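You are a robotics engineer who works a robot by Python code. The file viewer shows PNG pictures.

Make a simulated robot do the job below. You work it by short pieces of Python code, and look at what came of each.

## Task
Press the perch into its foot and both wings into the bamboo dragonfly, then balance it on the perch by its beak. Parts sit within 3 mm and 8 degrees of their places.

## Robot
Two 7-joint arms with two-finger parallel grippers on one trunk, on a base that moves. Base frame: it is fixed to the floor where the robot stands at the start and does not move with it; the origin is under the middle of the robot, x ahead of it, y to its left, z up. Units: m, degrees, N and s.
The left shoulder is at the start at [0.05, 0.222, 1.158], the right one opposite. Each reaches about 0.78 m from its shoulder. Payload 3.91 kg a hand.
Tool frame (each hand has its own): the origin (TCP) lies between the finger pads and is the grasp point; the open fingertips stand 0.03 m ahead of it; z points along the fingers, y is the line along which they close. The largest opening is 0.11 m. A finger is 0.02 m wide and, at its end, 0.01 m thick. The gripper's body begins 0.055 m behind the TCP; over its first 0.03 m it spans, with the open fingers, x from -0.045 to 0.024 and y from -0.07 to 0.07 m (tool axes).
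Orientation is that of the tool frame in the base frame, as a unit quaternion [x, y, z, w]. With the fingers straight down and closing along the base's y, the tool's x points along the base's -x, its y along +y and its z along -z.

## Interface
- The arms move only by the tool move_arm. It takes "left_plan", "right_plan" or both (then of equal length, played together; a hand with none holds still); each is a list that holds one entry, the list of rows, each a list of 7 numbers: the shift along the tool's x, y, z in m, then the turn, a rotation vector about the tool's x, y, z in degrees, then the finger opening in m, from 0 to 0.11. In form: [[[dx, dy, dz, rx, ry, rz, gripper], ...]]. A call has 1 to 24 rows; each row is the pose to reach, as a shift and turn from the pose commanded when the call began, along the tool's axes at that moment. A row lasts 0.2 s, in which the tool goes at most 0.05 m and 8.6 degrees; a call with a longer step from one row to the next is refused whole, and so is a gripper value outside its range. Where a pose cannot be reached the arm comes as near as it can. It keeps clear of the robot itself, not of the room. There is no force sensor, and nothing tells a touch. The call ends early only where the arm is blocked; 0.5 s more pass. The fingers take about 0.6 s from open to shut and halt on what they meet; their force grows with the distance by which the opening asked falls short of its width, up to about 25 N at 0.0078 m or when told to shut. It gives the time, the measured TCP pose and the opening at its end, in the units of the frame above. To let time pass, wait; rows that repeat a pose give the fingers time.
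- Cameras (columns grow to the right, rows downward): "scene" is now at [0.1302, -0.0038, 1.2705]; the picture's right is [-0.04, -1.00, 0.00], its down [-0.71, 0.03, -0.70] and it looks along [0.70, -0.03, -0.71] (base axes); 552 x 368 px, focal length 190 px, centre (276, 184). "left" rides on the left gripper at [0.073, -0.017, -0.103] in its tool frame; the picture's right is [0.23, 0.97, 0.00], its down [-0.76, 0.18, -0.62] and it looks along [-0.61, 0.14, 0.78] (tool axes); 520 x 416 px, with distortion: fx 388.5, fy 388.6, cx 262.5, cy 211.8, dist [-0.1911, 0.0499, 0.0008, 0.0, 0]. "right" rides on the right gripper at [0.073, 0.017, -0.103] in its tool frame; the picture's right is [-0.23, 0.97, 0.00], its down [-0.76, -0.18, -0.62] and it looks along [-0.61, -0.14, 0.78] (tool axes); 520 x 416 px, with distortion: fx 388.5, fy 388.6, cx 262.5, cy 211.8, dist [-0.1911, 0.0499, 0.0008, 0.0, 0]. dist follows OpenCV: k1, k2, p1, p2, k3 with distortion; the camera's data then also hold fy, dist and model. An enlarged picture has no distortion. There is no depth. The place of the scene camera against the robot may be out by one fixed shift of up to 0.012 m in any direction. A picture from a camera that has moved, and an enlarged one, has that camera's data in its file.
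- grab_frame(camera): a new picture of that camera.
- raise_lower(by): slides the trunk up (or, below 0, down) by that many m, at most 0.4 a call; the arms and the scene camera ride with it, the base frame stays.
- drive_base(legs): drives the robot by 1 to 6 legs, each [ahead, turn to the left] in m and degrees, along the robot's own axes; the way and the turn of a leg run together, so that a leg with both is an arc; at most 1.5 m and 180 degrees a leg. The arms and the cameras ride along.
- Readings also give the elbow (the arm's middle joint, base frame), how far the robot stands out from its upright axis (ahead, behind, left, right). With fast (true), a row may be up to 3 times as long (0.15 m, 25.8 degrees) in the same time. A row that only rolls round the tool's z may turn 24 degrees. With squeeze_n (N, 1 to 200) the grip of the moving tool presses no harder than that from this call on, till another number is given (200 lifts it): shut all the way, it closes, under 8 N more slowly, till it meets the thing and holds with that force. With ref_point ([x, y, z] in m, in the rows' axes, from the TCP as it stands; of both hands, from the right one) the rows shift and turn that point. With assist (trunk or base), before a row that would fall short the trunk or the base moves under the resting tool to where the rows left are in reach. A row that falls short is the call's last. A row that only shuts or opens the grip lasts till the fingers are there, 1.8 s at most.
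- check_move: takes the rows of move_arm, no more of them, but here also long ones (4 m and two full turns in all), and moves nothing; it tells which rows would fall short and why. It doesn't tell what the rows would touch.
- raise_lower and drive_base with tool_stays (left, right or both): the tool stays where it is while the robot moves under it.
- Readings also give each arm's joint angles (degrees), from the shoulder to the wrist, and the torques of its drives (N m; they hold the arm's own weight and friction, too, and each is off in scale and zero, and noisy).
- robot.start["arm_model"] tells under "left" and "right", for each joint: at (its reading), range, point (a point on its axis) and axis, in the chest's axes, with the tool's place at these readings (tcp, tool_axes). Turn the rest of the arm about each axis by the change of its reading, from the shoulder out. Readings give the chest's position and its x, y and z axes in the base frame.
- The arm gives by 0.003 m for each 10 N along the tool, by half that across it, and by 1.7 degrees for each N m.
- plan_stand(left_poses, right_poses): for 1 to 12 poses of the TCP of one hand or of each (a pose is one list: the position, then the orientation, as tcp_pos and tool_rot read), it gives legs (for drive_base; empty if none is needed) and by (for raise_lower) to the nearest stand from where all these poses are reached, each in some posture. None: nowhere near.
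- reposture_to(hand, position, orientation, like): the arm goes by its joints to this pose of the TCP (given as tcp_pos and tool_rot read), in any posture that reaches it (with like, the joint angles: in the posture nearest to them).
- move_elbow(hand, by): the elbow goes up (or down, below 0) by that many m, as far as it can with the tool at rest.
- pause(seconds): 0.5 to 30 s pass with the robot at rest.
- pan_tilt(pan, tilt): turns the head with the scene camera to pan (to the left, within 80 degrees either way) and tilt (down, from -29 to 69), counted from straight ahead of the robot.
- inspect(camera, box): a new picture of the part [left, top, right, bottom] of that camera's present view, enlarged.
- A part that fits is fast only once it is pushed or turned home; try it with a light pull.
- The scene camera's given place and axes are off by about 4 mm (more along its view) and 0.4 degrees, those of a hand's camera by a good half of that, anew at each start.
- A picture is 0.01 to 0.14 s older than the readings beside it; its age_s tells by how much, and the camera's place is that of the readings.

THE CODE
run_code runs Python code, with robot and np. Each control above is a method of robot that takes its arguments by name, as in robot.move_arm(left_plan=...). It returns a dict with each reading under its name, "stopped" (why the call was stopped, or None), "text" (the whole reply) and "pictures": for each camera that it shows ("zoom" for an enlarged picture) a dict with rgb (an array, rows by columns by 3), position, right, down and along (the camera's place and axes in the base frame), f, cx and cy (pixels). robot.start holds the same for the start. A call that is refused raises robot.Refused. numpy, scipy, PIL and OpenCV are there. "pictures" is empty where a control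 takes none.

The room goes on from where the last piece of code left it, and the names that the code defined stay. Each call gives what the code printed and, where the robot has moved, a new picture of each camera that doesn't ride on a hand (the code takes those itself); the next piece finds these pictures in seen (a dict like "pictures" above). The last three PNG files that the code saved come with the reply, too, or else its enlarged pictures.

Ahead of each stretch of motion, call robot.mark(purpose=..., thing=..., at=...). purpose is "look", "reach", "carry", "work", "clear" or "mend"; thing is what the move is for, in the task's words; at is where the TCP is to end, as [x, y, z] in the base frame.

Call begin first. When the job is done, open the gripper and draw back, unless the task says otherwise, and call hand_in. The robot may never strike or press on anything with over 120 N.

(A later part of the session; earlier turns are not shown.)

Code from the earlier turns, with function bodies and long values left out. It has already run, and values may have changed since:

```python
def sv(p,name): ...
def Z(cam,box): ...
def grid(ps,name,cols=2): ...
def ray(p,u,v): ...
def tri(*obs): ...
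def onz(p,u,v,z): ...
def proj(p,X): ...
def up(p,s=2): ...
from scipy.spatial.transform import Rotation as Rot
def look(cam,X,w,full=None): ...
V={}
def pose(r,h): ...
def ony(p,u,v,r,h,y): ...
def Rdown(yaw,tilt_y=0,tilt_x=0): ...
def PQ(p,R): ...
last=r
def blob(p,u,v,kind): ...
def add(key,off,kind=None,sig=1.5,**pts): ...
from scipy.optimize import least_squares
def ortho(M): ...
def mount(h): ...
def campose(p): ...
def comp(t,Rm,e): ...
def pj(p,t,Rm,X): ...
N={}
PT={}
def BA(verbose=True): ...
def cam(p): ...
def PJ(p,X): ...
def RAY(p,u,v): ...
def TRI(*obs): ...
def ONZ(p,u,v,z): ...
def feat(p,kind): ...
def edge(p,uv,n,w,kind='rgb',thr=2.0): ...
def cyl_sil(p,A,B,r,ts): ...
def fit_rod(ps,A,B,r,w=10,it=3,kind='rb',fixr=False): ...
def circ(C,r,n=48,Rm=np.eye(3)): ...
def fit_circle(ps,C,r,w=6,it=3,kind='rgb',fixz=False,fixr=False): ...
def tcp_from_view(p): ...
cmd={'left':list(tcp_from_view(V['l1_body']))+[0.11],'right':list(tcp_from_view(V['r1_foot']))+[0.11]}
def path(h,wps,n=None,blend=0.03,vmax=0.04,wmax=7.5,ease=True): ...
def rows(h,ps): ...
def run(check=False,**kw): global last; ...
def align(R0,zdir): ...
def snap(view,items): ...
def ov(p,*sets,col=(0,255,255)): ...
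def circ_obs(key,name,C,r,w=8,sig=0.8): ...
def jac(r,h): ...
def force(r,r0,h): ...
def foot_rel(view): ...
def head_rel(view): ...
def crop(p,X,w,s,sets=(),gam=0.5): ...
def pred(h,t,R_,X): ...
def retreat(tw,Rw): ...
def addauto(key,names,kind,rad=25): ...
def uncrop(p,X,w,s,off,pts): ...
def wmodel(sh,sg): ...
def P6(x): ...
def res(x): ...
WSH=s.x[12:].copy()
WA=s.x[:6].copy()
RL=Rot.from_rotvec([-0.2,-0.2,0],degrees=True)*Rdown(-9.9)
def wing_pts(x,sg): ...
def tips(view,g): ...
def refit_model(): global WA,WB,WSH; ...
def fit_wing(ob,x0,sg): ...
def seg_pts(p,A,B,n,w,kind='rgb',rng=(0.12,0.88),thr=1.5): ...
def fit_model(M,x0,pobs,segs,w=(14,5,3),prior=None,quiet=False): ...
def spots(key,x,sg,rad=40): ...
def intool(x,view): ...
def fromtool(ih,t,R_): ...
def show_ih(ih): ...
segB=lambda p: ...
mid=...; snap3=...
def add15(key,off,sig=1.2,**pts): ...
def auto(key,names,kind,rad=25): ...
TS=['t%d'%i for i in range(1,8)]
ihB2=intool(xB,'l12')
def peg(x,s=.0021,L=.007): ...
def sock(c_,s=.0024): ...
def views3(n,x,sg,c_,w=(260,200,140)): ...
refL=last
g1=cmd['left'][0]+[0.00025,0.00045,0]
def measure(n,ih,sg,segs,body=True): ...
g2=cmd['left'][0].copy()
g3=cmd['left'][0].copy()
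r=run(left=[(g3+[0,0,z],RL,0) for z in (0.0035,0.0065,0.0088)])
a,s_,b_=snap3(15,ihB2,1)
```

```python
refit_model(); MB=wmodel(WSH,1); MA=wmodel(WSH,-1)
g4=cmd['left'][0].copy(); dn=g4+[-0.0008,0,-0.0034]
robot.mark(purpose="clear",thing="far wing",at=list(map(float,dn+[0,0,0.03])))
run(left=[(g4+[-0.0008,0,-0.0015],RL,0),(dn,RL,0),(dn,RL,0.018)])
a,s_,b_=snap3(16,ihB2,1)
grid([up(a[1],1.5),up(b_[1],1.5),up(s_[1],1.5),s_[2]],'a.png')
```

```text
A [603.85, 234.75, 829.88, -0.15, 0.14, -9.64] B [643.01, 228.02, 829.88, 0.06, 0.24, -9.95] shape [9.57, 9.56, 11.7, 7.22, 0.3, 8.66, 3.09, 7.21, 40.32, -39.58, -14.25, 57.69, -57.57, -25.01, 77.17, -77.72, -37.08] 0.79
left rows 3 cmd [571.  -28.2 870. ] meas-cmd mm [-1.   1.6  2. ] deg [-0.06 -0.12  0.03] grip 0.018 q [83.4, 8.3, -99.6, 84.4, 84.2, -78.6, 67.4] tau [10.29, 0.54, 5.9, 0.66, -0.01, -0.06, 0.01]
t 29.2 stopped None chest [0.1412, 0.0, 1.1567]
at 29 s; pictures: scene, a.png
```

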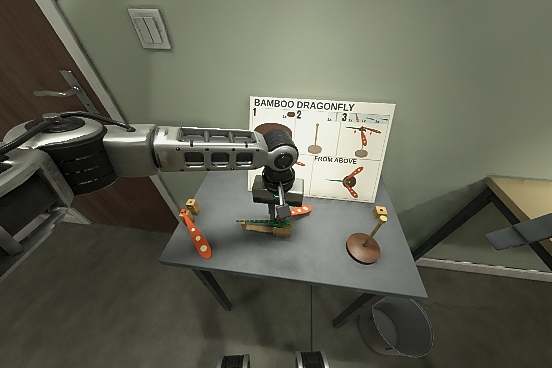

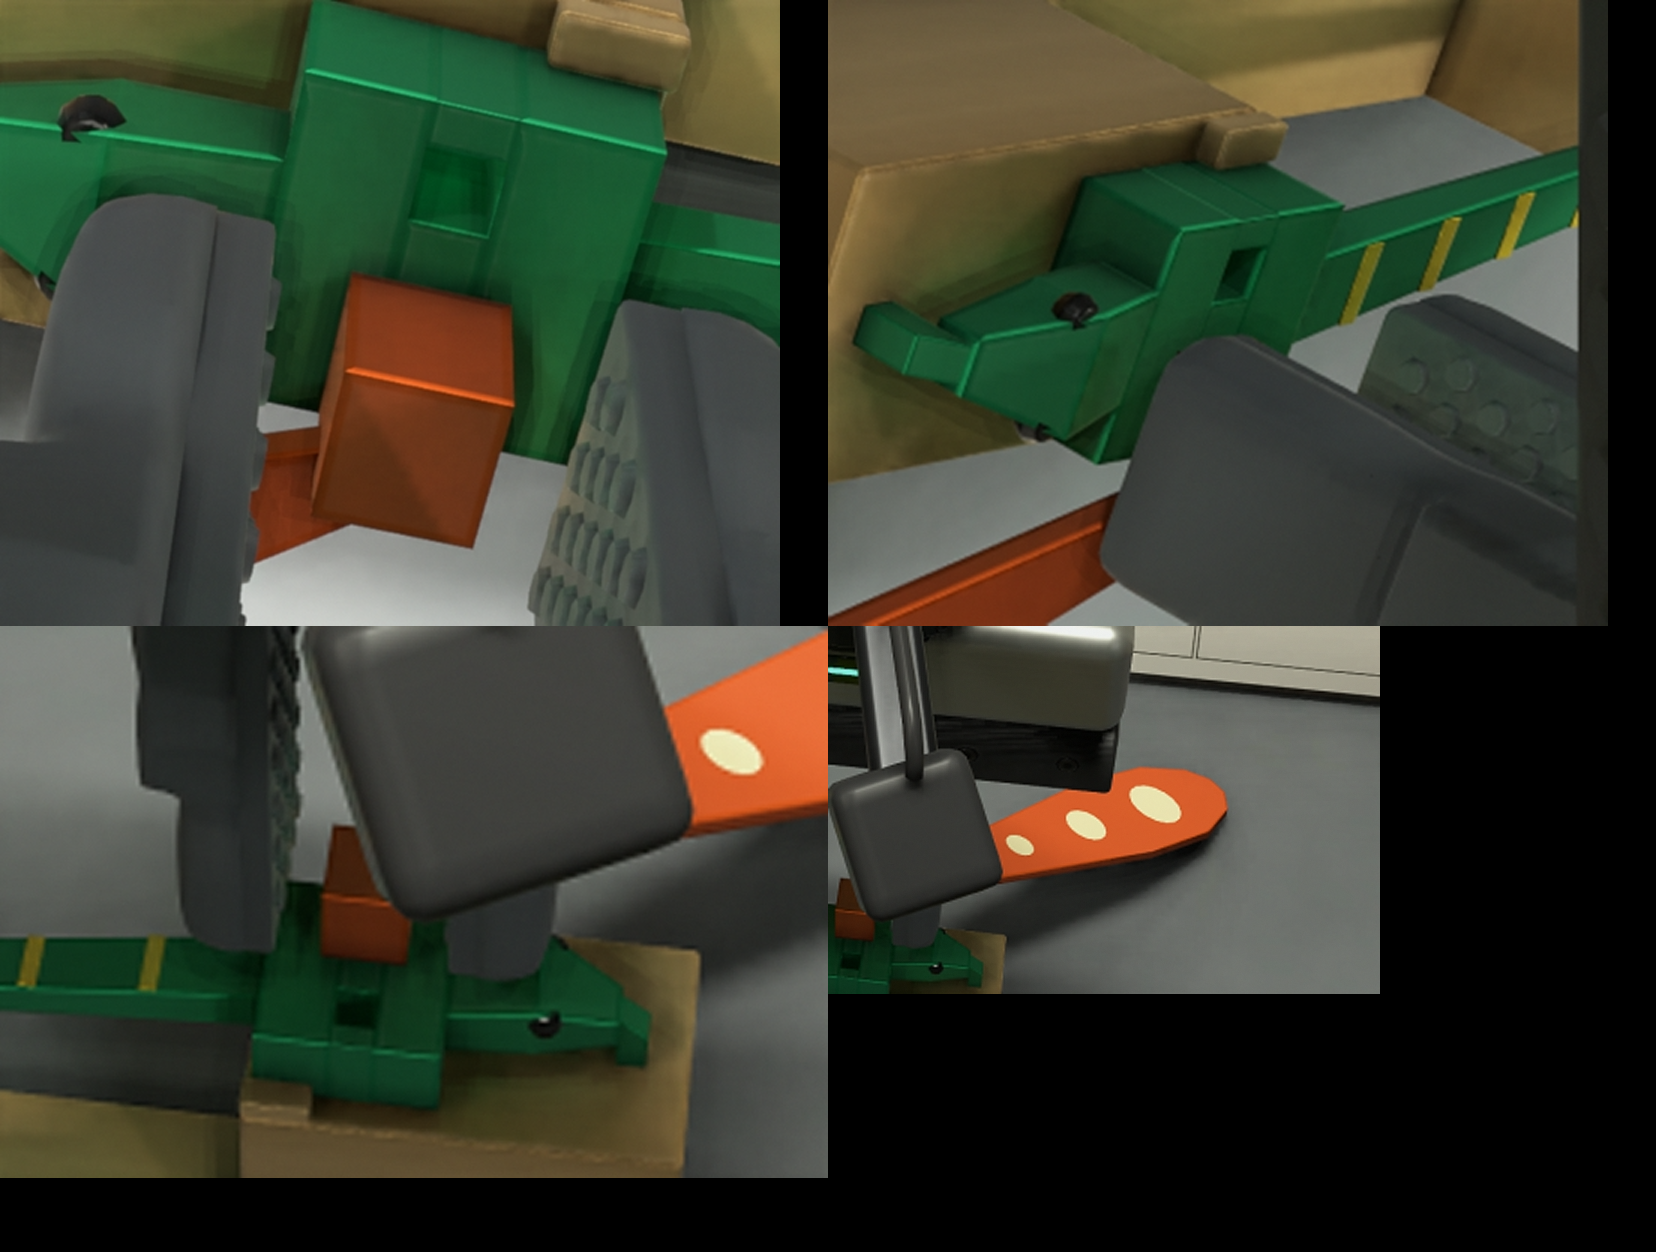

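```python
Ryaw=Rot.from_euler('z',-9.8,degrees=True)
gA=WA[:3]*1e-3+Ryaw.apply([-0.0052,0,0.0377])-[0.00005,0.0009,-0.0019]; print(gA)
g5=cmd['left'][0].copy()
ps=path('left',[(g5+[0,0,0.035],RL,0.02),(gA+[0,0,0.04],RL,0.02),(gA+[0,0,0.011],RL,0.018)],n=13,blend=0.03)
robot.mark(purpose="reach",thing="near wing",at=list(map(float,gA)))
run(left=ps)
cA=WA[:3]*1e-3+[0,0,0.0117]
a=snap('l17',dict(A=(cA-[0,0,.004],90),hb=(PT['hb_fn']+[.01,.01,0],130),wide=(cA,180)))
s_=snap('s17',dict(root=([0.61,0.23,0.835],30),w1=([0.52,0.18,0.805],70),body=(mid+[0,0,.004],26),tail=(PT['t4'],50),w=(mid+[0.06,-0.07,-0.02],50)))
b_=snap('r17',dict(body=(mid+[0,0,.004],46),w=(mid+[0.06,-0.07,-0.02],80),w1=(PT['a2'],80)))
W_=list(wing_pts(WA,-1).values())
grid([crop(a[1],cA-[0,0,.004],400,2,[W_,tips('l17',0.0196)],gam=0.6),crop(s_[1],cA,300,2.66,[W_,tips('l17',0.0196)],gam=0.6)],'a.png')
grid([a[0],a[3],s_[3],b_[1]],'b.png')
```

```text
[0.59868035 0.23473938 0.86948271]
left rows 13 cmd [598.7 234.7 880.5] meas-cmd mm [-0.8  0.8  1. ] deg [-0.16  0.   -0.08] grip 0.0182 q [85.7, 49.6, -100.6, 98.0, 85.3, -76.4, 39.3] tau [9.15, 1.59, 6.06, 0.76, -0.07, -0.09, 0.06]
t 32.3 stopped None chest [0.1414, 0.0001, 1.1584]
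at 32 s; pictures: scene, a.png, b.png
```

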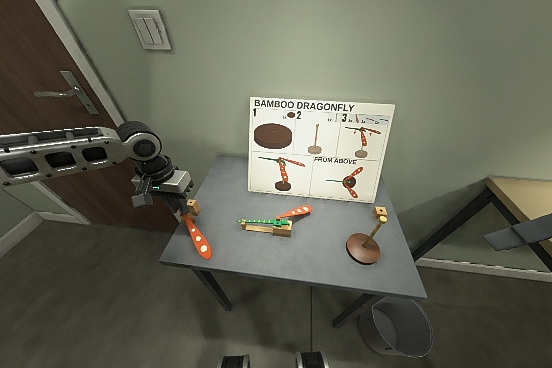

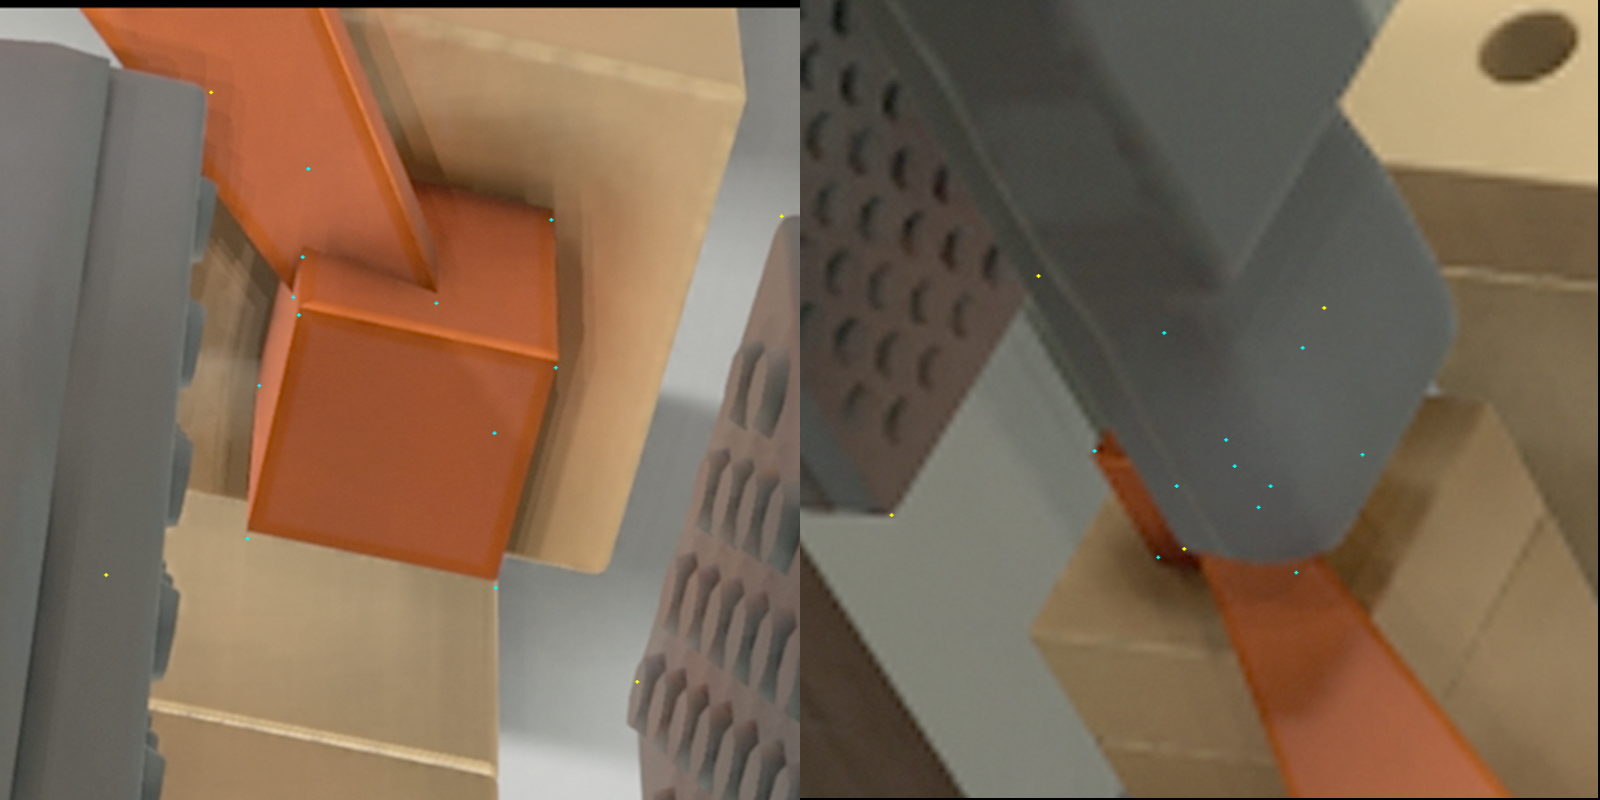

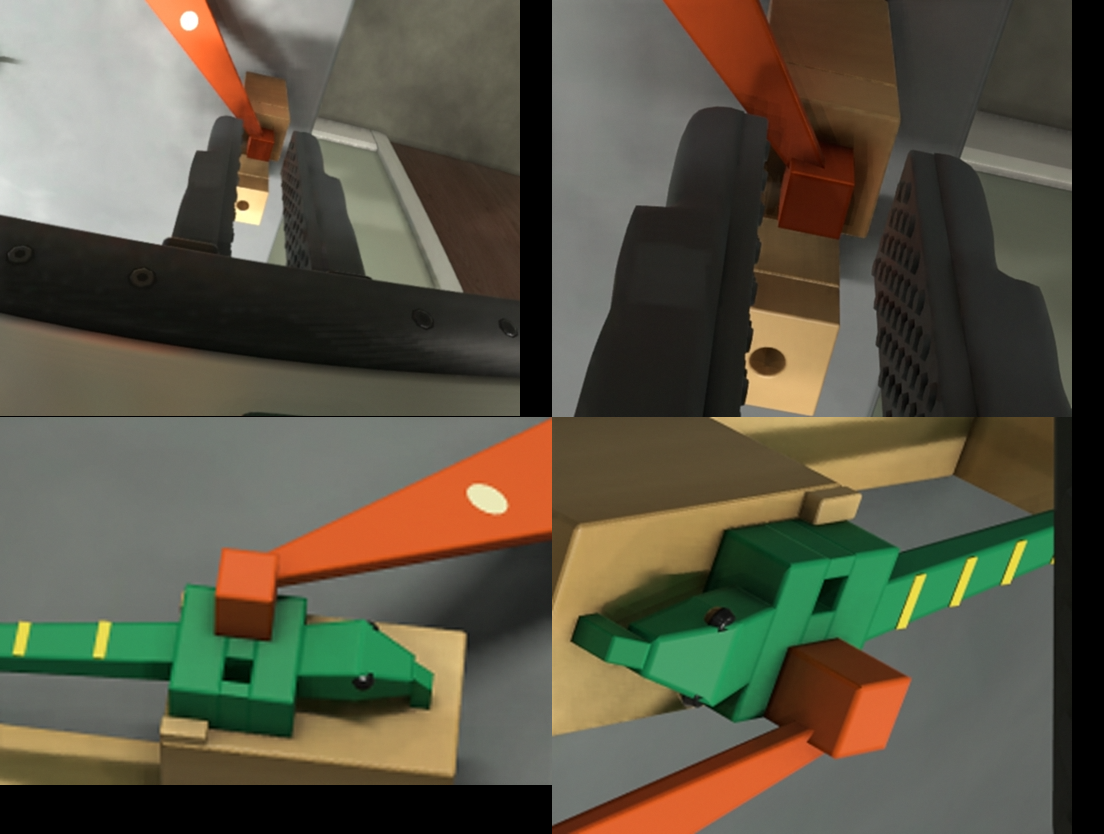

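```python
a=snap('l17',dict(w=(PT['a1'],110)))
def resect(view,pobs,segs=()):
    """fit the view's pose noise from known world points; pobs (p,X,u,v,sig)"""
    def res(n):
        N[view]=n; return np.concatenate([(PJ(p,X)-[u,v])/s for p,X,u,v,s in pobs]+[n/[.6,.6,.6,.12,.12,.12]])
    s=least_squares(res,np.zeros(6),loss='soft_l1',f_scale=2); N[view]=s.x; print(view,s.x.round(2),'rms',s.fun[:-6].std().round(2))
W_=wing_pts(WA,-1)
ob=uncrop(V['l17_A'],cA-[0,0,.004],400,2,(0,0),dict(fo_t=(300,305),ro_t=(558,358),ri_t=(497,580),fi_t=(247,529),ro_b=(554,209),bo=(437,294),bc=(303,248)))+spots('l17_w',WA,-1)
resect('l17',[(p,W_[k],u,v,s) for p,k,u,v,s in ob])
ih=intool(WA,'l17'); show_ih(ih)
t,R_=tcp_from_view(V['l17_A']); print('tcp-cmd',(t-cmd['left'][0])*1e3,(R_*cmd['left'][1].inv()).as_rotvec(degrees=True))
# body model from its first pose
B0=np.r_[mid*1e3,0,0,-9.8]; tb,Rb=P6(B0)
MBody={k:Rb.inv().apply(PT[k]-tb) for k in TS+['hn','hf','th_ff','th_fn','th_rf','th_rn']}
print({k:(v*1e3).round(2).tolist() for k,v in MBody.items()})
for k,v in MB.items(): MBody['B'+k]=v+MBody['hf']*[1,1,0]
for k,v in MA.items(): MBody['A'+k]=v+MBody['hn']*[1,1,0]
resect('s17',[(p,W_[k],u,v,s) for p,k,u,v,s in spots('s17_w1',WA,-1)]+[(V['s17_body'],PT['c_ff'],466,631-417,1.5),(V['s17_body'],PT['c_fn'],455,777-417,1.5)])
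resect('r17',[(p,W_[k],u,v,s) for p,k,u,v,s in spots('r17_w1',WA,-1)]+[(V['r17_body'],PT['c_fn'],575-552,528-417,1.5)])
def body_pts(x): 
    t,R_=P6(x); return {k:t+R_.apply(v) for k,v in MBody.items()}
def bobs(key,x,names,kind,rad=20):
    W=body_pts(x); return [(V[key],k,q[0],q[1],0.7) for k,q in auto(key,{k:W[k] for k in names},kind,rad).items()]
BS=['Bs1','Bs2','Bs3']; AS=['As1','As2','As3']
ob=bobs('s17_tail',B0,TS,'stripe')+bobs('r17_body',B0,TS[:3],'stripe')+bobs('s17_w',B0,BS,'spot',40)+bobs('r17_w',B0,BS,'spot',40)
ob+=[(V['s17_body'],k,u,v-417,1.2) for k,(u,v) in dict(hn=(238,669),th_rn=(169,689),th_fn=(296,704),th_rf=(187,586),th_ff=(307,598)).items()]
ob+=[(V['r17_body'],k,u-552,v-417,1.2) for k,(u,v) in dict(hn=(831,594),th_rn=(899,549),th_fn=(790,566),th_ff=(735,722)).items()]
xb=fit_model(MBody,B0,ob,[],w=(1,)); print(B0.round(2))
grid([ov(V[k],list(body_pts(xb).values())) for k in ('s17_body','r17_body','s17_w','r17_w')],'a.png')
```

```text
l17 [ 0.    0.15  0.45 -0.03 -0.02 -0.02] rms 0.49
in tool [-6.09  0.21 49.23] [0.23 0.26 0.47]
tcp-cmd [-0.91062154  1.21071074 -1.3866173 ] [-0.18831452  0.14107268 -0.20491699]
{'t1': [-0.17, 24.18, -4.04], 't2': [-0.18, 38.2, -6.53], 't3': [-0.17, 52.23, -9.05], 't4': [-0.21, 66.24, -11.52], 't5': [-0.23, 80.26, -13.99], 't6': [-0.19, 94.3, -16.44], 't7': [-0.27, 108.31, -18.98], 'hn': [-5.61, 0.02, -0.07], 'hf': [5.41, 0.07, -0.11], 'th_ff': [10.4, -9.68, -0.38], 'th_fn': [-10.35, -9.9, -0.43], 'th_rf': [10.13, 11.07, -0.09], 'th_rn': [-10.49, 11.02, -0.1]}
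s17 [-0.11  0.03  0.49  0.02 -0.   -0.03] rms 0.4
r17 [-0.03 -0.34  0.14 -0.01 -0.13  0.08] rms 0.26
fit [565.27, -26.1, 831.4, -0.09, 0.32, -9.99] n 48 rms 1.14 sd [0.07, 0.07, 0.09, 0.11, 0.13, 0.08]
[565.79 -27.14 831.31   0.     0.    -9.8 ]
at 32 s; pictures: a.png
```

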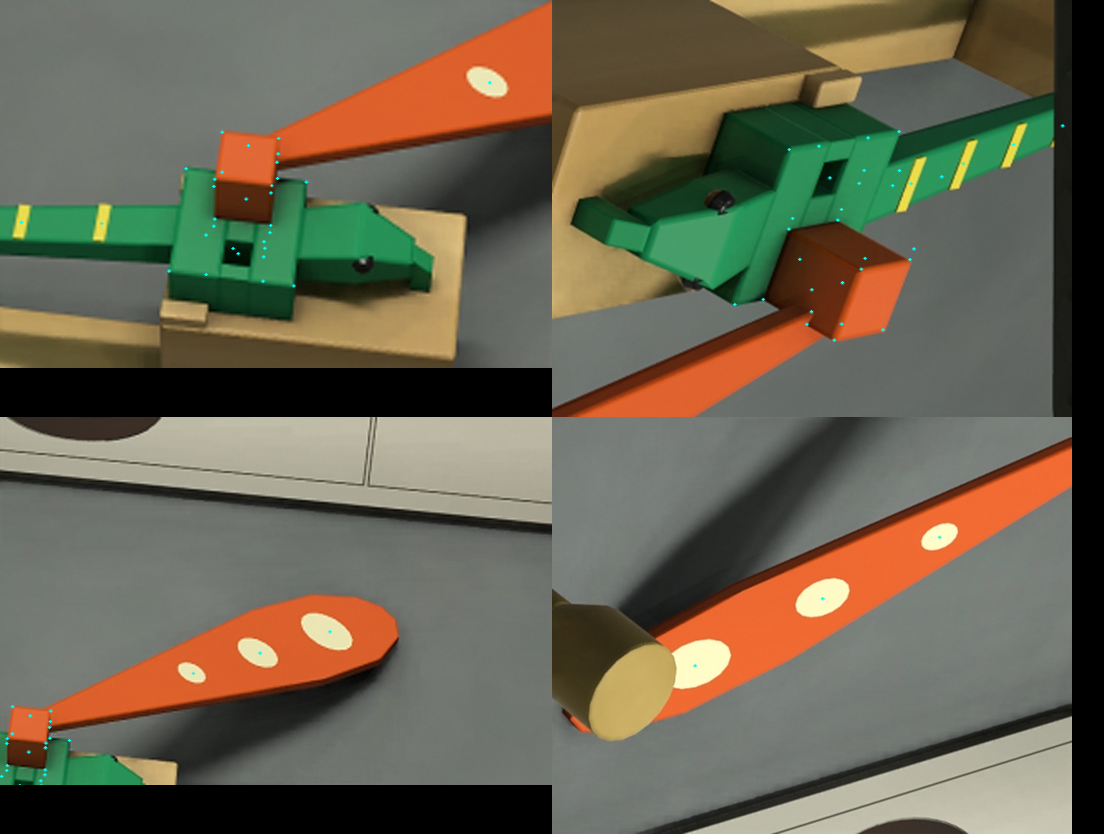

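```python
gA=cmd['left'][0]+Ryaw.apply([0.0007,0.0002,-0.0112])
g5=cmd['left'][0].copy()
run(left=[(gA+[0,0,0.008],RL,0.018),(gA+[0,0,0.003],RL,0.017),(gA,RL,0.016),(gA,RL,0.016),(gA,RL,0.0)])
a=snap('l18',dict(A=(cA-[0,0,.004],90),w=(PT['a1'],110),wide=(cA,180)))
s_=snap('s18',dict(root=([0.61,0.23,0.835],30),w1=([0.52,0.18,0.805],70)))
b_=snap('r18',dict(w1=(PT['a2'],80)))
W_=list(wing_pts(WA,-1).values())
grid([crop(a[1],cA-[0,0,.004],400,2,[W_,tips('l18',0.011)],gam=0.6),crop(s_[1],cA,300,2.66,[W_,tips('l18',0.011)],gam=0.6)],'a.png')
```

```text
left rows 5 cmd [599.4 234.8 869.3] meas-cmd mm [-1.4  0.6  0.5] deg [-0.05 -0.01  0.03] grip 0.0092 q [84.4, 49.1, -100.9, 97.2, 84.4, -75.2, 39.3] tau [9.2, 0.85, 5.44, 0.45, 0.07, -0.09, -0.03]
t 33.7 stopped None chest [0.1414, 0.0001, 1.1584]
at 34 s; pictures: scene, a.png
```

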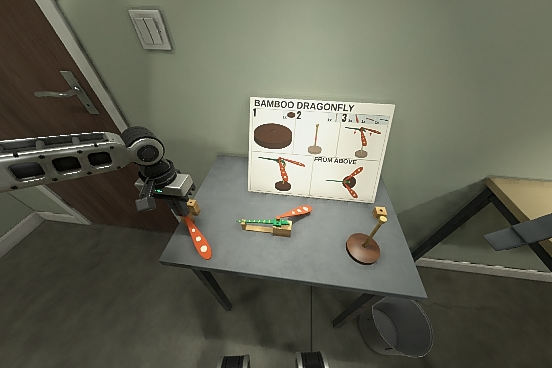

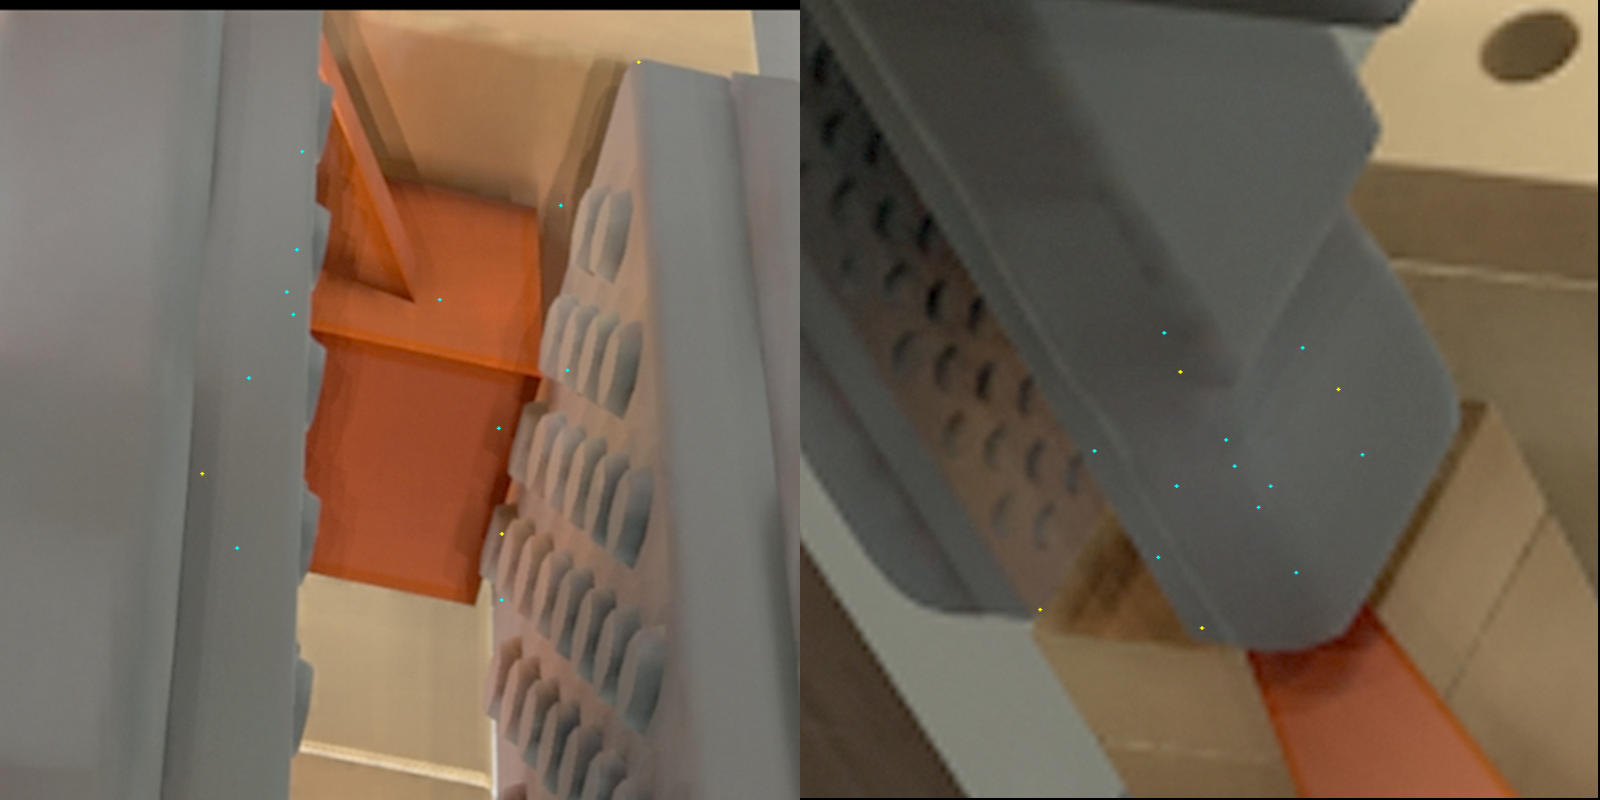

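```python
ob=uncrop(V['l18_A'],cA-[0,0,.004],400,2,(0,0),dict(ro_t=(543,376),ri_t=(475,604),ro_b=(538,210),bo=(416,302)))+spots('l18_w',WA,-1)+spots('s18_w1',WA,-1)+spots('r18_w1',WA,-1)
xA=fit_model(MA,WA,ob,[],w=(1,),prior=np.array([1,1,1,1.5,1.5,1.5])); ihA=intool(xA,'l18'); show_ih(ihA)
hn2=body_pts(xb)['hn']; print(hn2)
g0=cmd['left'][0].copy(); d=hn2+[-0.0002,0.0002,0.0165]-WA[:3]*1e-3
ps=path('left',[(g0+[0,0,0.04],RL,0),(g0+d+[-0.001,0,0.026],RL,0),(g0+d,RL,0)],n=15,blend=0.025)
print(np.array([p[0]-g0 for p in ps]).round(4))
ck=robot.check_move(left_plan=rows('left',ps))['text']; print(ck)
if ck.startswith('every'):
    robot.mark(purpose="carry",thing="near wing",at=list(map(float,g0+d)))
    run(left=ps)
    a,s_,b_=snap3(19,ihA,-1)
    grid([up(a[1],1.5),up(b_[1],1.5),up(s_[1],1.5),a[0]],'a.png')
    grid([a[2],s_[2],b_[2],a[3],s_[3],b_[3]],'b.png',3)
```

```text
fit [603.18, 233.84, 831.39, -0.11, 0.05, -10.19] n 28 rms 2.3 sd [0.19, 0.05, 0.45, 0.28, 0.44, 0.17]
in tool [-4.74 -0.22 36.69] [ 0.23  0.11 -0.24]
[ 0.55975207 -0.02510726  0.83135897]
[[ 0.      0.      0.004 ]
 [ 0.      0.      0.0153]
 [-0.0006 -0.0033  0.0321]
 [-0.004  -0.0231  0.0403]
 [-0.0086 -0.0491  0.0408]
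 [-0.0136 -0.0778  0.0412]
 [-0.0189 -0.1082  0.0417]
 [-0.0243 -0.1392  0.0421]
 [-0.0296 -0.1696  0.0426]
 [-0.0346 -0.1983  0.043 ]
 [-0.0391 -0.2243  0.0434]
 [-0.043  -0.2464  0.0428]
 [-0.0449 -0.2595  0.0332]
 [-0.0445 -0.2597  0.022 ]
 [-0.0443 -0.2597  0.018 ]]
every row is in reach
left rows 15 cmd [555.1 -24.8 887.3] meas-cmd mm [0.1 1.4 1.7] deg [-0.16  0.    0.03] grip 0.0092 q [84.5, 9.9, -98.4, 89.3, 84.6, -80.4, 70.5] tau [9.7, -0.75, 5.59, -0.16, -0.11, 0.15, 0.0]
t 37.1 stopped None chest [0.1422, 0.0002, 1.1593]
at 37 s; pictures: scene, a.png, b.png
```

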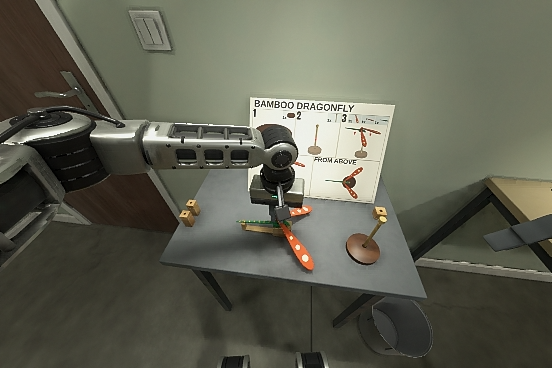

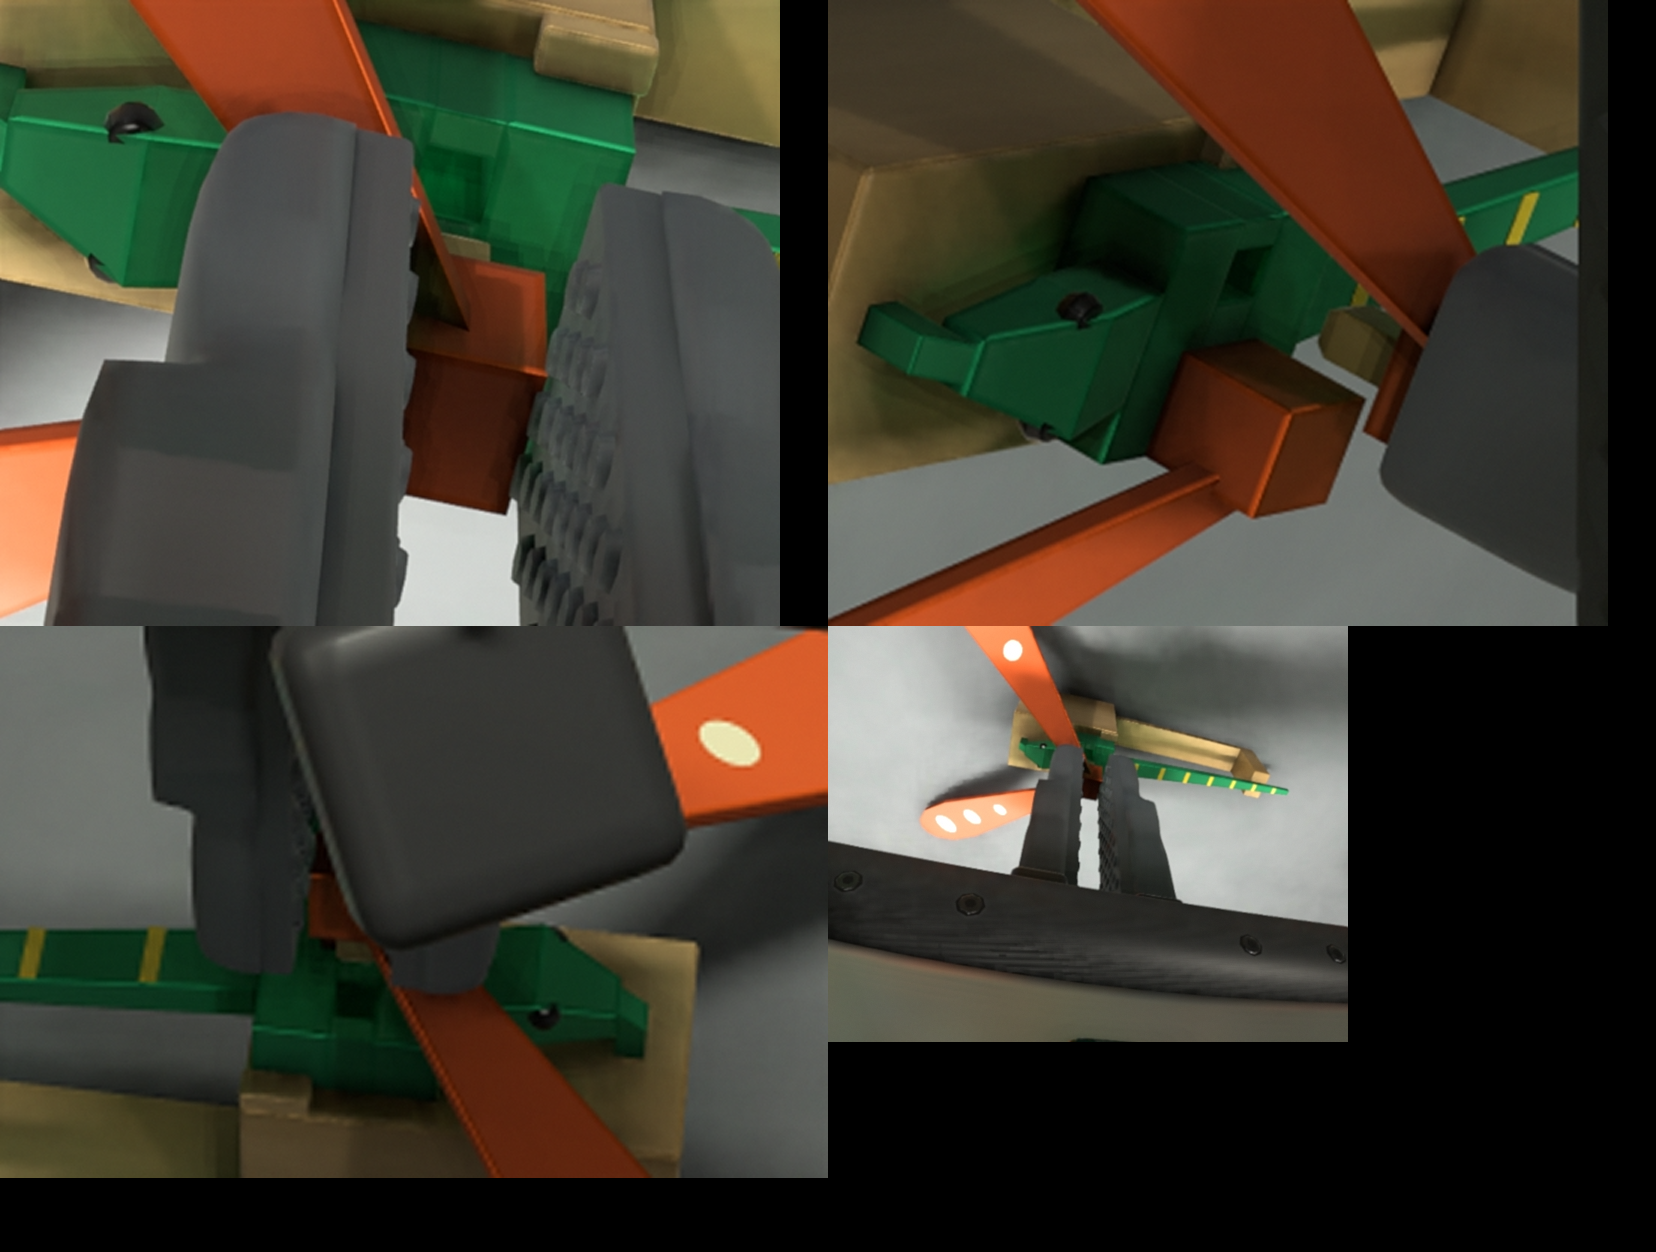

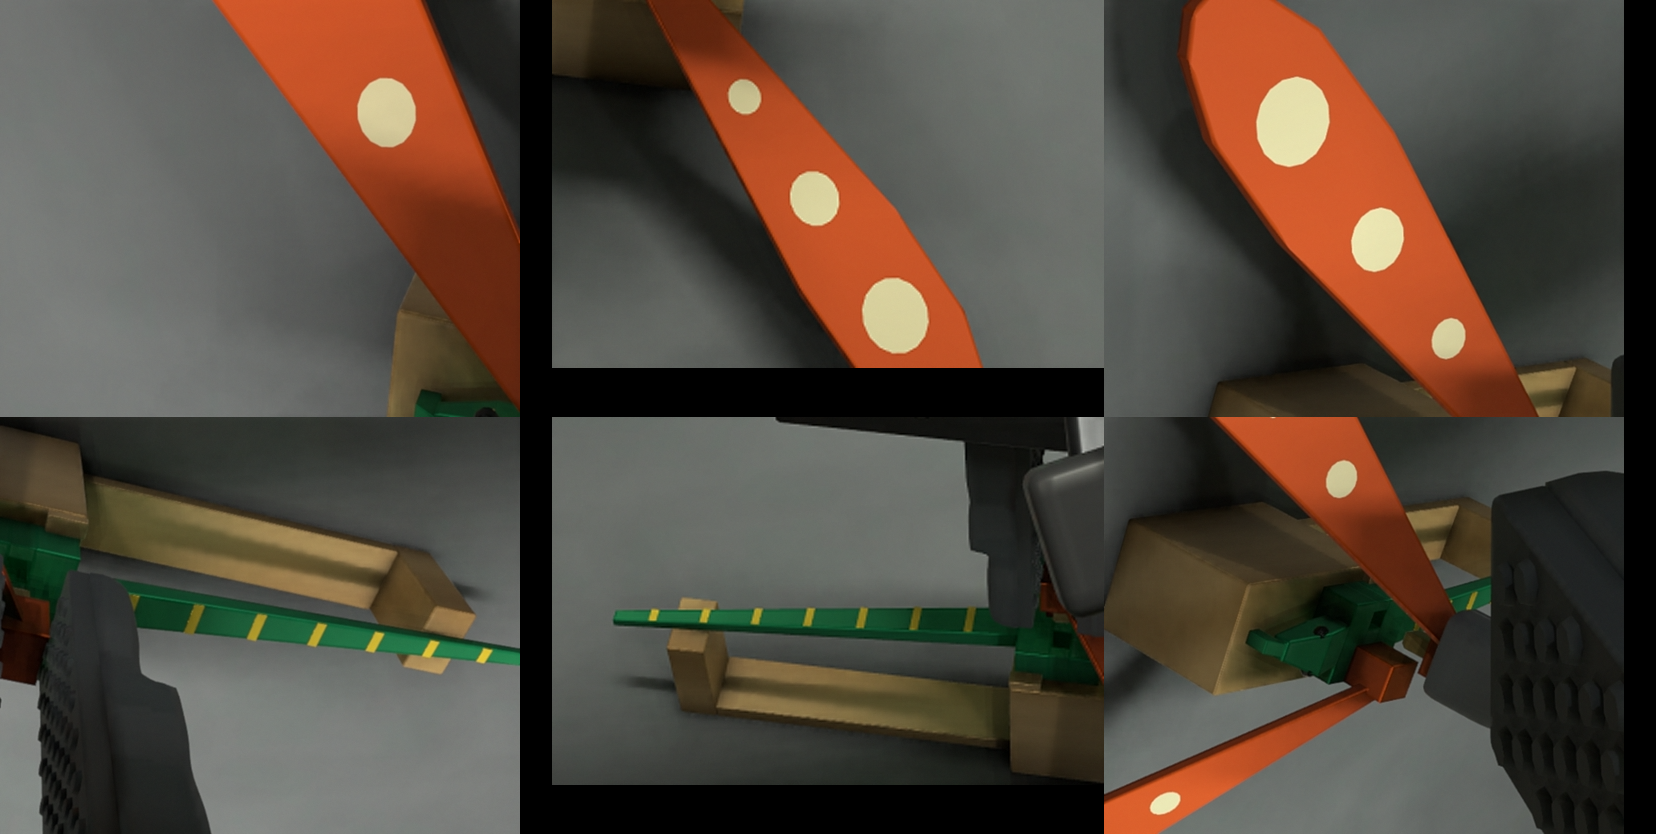

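```python
Wb=body_pts(xb)
snap('l19',dict(wb=(Wb['Bs2'],150))); snap('s19',dict(wb=(Wb['Bs2'],50))); snap('r19',dict(wb=(Wb['Bs2'],80)))
def u15(key,off,sig=1.2,**pts): return [(V[key],n,(u-off[0]+.5)/1.5-.5,(v-off[1]+.5)/1.5-.5,sig) for n,(u,v) in pts.items()]
ob={'l':bobs('l19_tail',xb,TS[1:],'stripe')+bobs('l19_wb',xb,BS,'spot',30)+u15('l19_body',(0,0),th_rn=(636,151)),
    's':bobs('s19_tail',xb,TS,'stripe')+bobs('s19_wb',xb,BS,'spot',30)+u15('s19_body',(0,626),hn=(357,1002),th_rn=(252,1031)),
    'r':bobs('r19_body',xb,['t3'],'stripe')+bobs('r19_wb',xb,BS[:2],'spot',30)+u15('r19_body',(828,0),hn=(1245,273),th_fn=(1186,233),th_ff=(1103,463),Bfi_t=(1288,412),Bri_t=(1365,399),Bro_t=(1327,502),Bfo_t=(1253,517))}
x0=fromtool(ihA,*tcp_from_view(V['l19_full']))
ow={'l':spots('l19_w',x0,-1)+u15('l19_body',(0,0),0.8,ro_b=(545,272),ro_t=(547,376),ri_t=(507,514),bo=(469,329)),
    's':spots('s19_w',x0,-1)+u15('s19_body',(0,626),ro_b=(310,936),ro_t=(310,874)),
    'r':spots('r19_w',x0,-1)+u15('r19_body',(828,0),fi_b=(1364,431))}
def joint(n,xb0,xw0,Mw,ob,ow):
    def res(x):
        o=[(x[:6]-xb0)/[.3,.3,.2,.3,.3,.3]]; tb,Rb=P6(x[:6]); tw_,Rw_=P6(x[6:12])
        for i,k in enumerate('lsr'):
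            N['%s%d'%(k,n)]=x[12+6*i:18+6*i]; o.append(x[12+6*i:18+6*i]/[.6,.6,.6,.12,.12,.12])
            o+=[(PJ(p,tb+Rb.apply(MBody[m]))-[u,v])/s for p,m,u,v,s in ob[k]]+[(PJ(p,tw_+Rw_.apply(Mw[m]))-[u,v])/s for p,m,u,v,s in ow[k]]
        return np.concatenate(o)
    s=least_squares(res,np.r_[xb0,xw0,np.zeros(18)],loss='soft_l1',f_scale=1.5); res(s.x); print('rms',s.fun.std().round(2),'max',np.abs(s.fun).max().round(1),'body',s.x[:6].round(2),'wing',s.x[6:12].round(2)); return s.x[:6],s.x[6:12]
print({k:[o[1] for o in v] for k,v in ob.items()},{k:[o[1] for o in v] for k,v in ow.items()})
xb2,xA=joint(19,xb,x0,MA,ob,ow)
Wb=body_pts(xb2); hn=Wb['hn']; hf=Wb['hf']
tt,RR=P6(xA); print('peg tip - socket',(tt+RR.apply([0,0,-0.009])-hn)*1e3,'cube-socket',(tt-hn)*1e3)
ihA2=intool(xA,'l19'); show_ih(ihA2)
grid(views3(19,xA,-1,hn+[0,0,.008],(260,220,160)),'a.png',3)
```

```text
{'l': ['t2', 't3', 't4', 't5', 't6', 't7', 'Bs1', 'Bs2', 'Bs3', 'th_rn'], 's': ['t1', 't2', 't3', 't4', 't5', 't6', 't7', 'Bs1', 'Bs2', 'Bs3', 'hn', 'th_rn'], 'r': ['t3', 'Bs1', 'Bs2', 'hn', 'th_fn', 'th_ff', 'Bfi_t', 'Bri_t', 'Bro_t', 'Bfo_t']} {'l': ['s1', 'ro_b', 'ro_t', 'ri_t', 'bo'], 's': ['s1', 's2', 's3', 'ro_b', 'ro_t'], 'r': ['s1', 's2', 's3', 'fi_b']}
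rms 0.86 max 5.1 body [565.32 -26.   831.31   0.03   0.39  -9.78] wing [559.76 -25.06 850.19   0.28   0.73  -9.51]
peg tip - socket [-0.14294486  0.02658564  9.91296438] cube-socket [-0.03770754 -0.03622455 18.9121299 ]
in tool [-5.5   0.05 38.34] [0.53 0.86 0.39]
at 37 s; pictures: a.png
```

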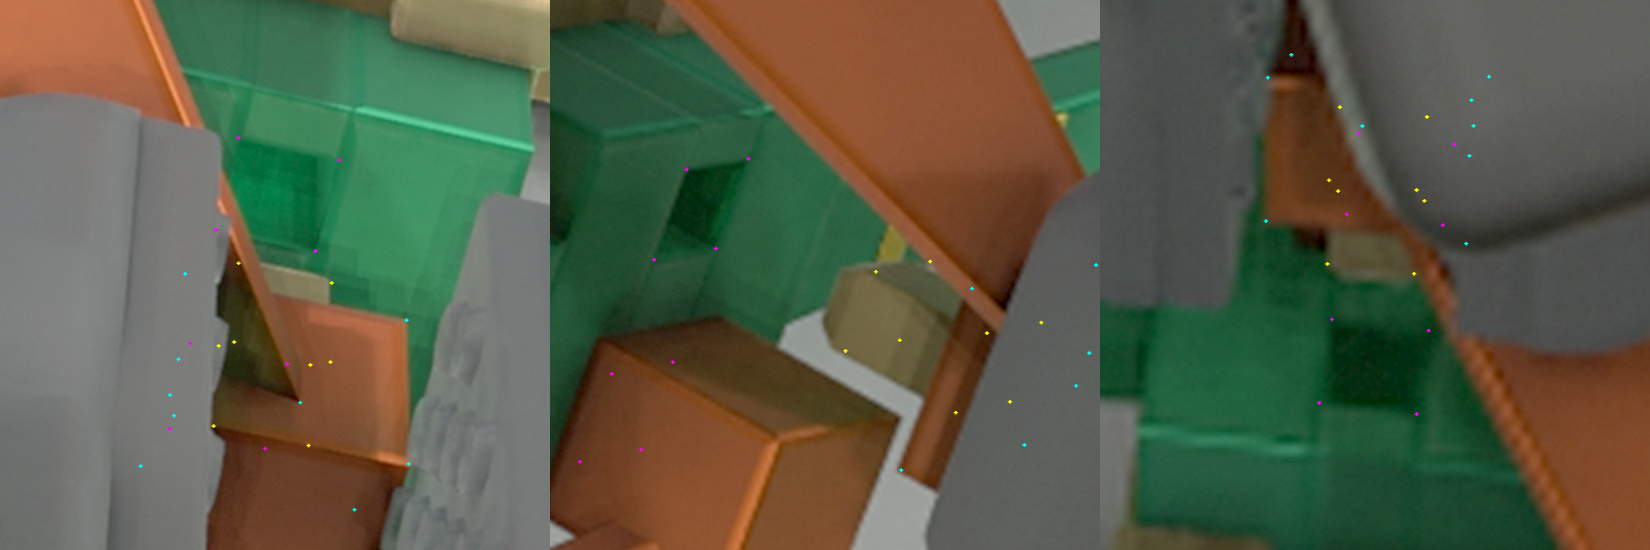

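```python
refL=last
g1=cmd['left'][0]+[0.0001,-0.0002,0]
robot.mark(purpose="work",thing="near wing into the dragonfly",at=list(map(float,g1+[0,0,-0.024])))
r=run(left=[(g1+[0,0,z],RL,0) for z in (-0.003,-0.007,-0.010,-0.0125,-0.0145)]); print('F',force(r,refL,'left'))
a,s_,b_=snap3(20,ihA2,-1)
grid([up(a[1],1.5),up(b_[1],1.5),up(s_[1],1.5),a[0]],'a.png')
```

```text
left rows 5 cmd [555.2 -25.  872.8] meas-cmd mm [0.1 0.8 1.3] deg [-0.05 -0.01  0.03] grip 0.0092 q [82.9, 9.5, -99.3, 88.3, 83.1, -79.1, 70.2] tau [10.06, -0.65, 5.69, -0.06, -0.08, 0.03, 0.06]
t 38.5 stopped None chest [0.1422, 0.0002, 1.1593]
F [ 0.4 -0.6 -1.1]
at 39 s; pictures: scene, a.png
```

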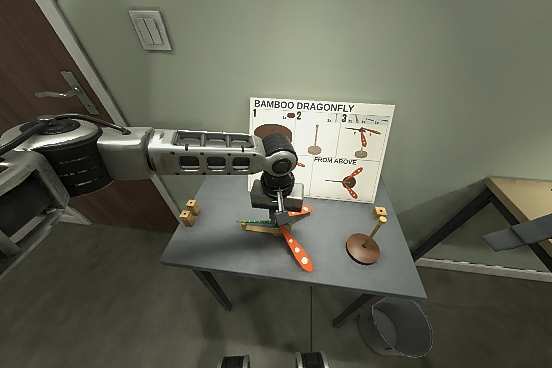

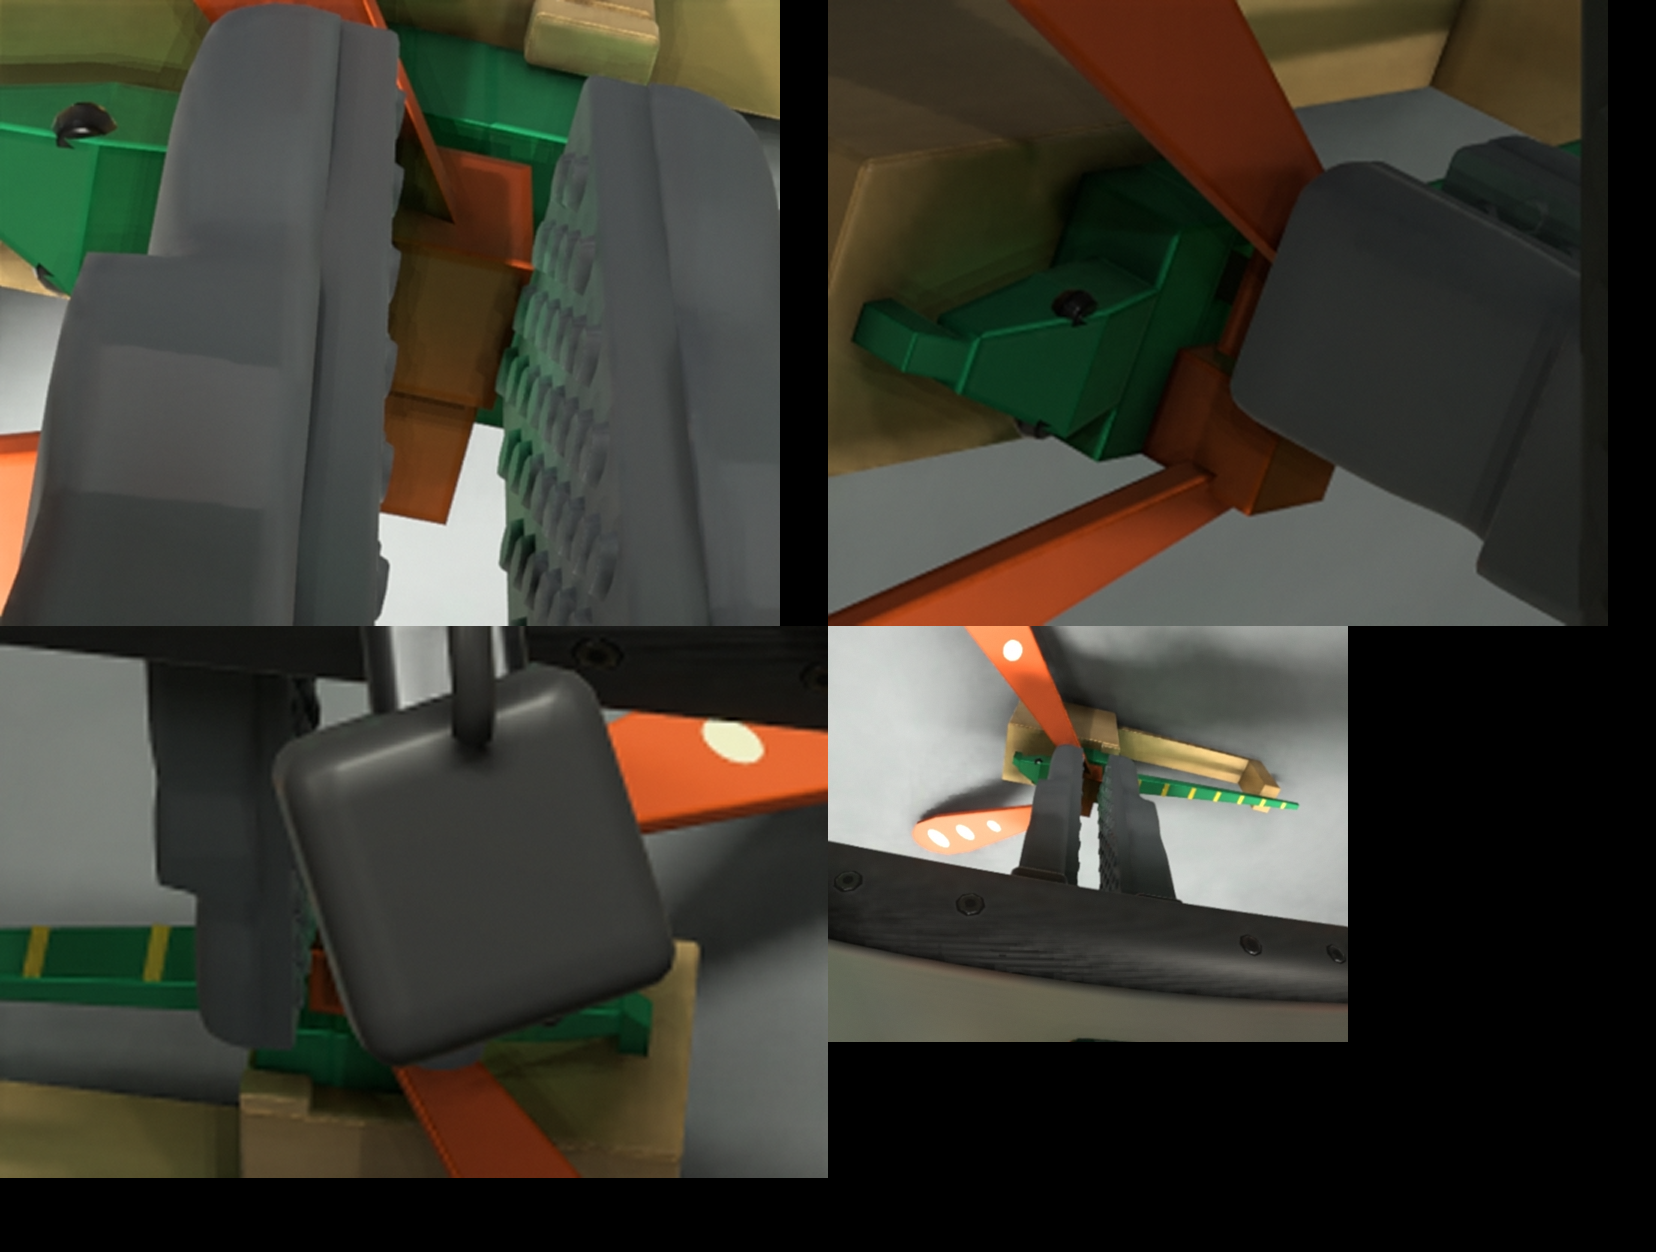

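```python
g2=cmd['left'][0].copy()
r=run(left=[(g2+[0,0,z],RL,0) for z in (-0.002,-0.0045,-0.007,-0.0088,-0.010)]); print('F',force(r,refL,'left'))
a,s_,b_=snap3(21,ihA2,-1)
grid([up(a[1],1.5),up(b_[1],1.5),up(s_[1],1.5),a[0]],'a.png')
```

```text
left rows 5 cmd [555.2 -25.  862.8] meas-cmd mm [-0.2  0.8  8.6] deg [-0.06 -0.12 -0.08] grip 0.0092 q [82.5, 9.4, -99.5, 88.1, 82.5, -78.9, 70.2] tau [5.52, -0.64, 2.5, -0.9, -0.43, 1.12, 0.03]
t 39.7 stopped None chest [0.1408, -0.0003, 1.1605]
F [-2.6  3.  13.5]
at 40 s; pictures: scene, a.png
```

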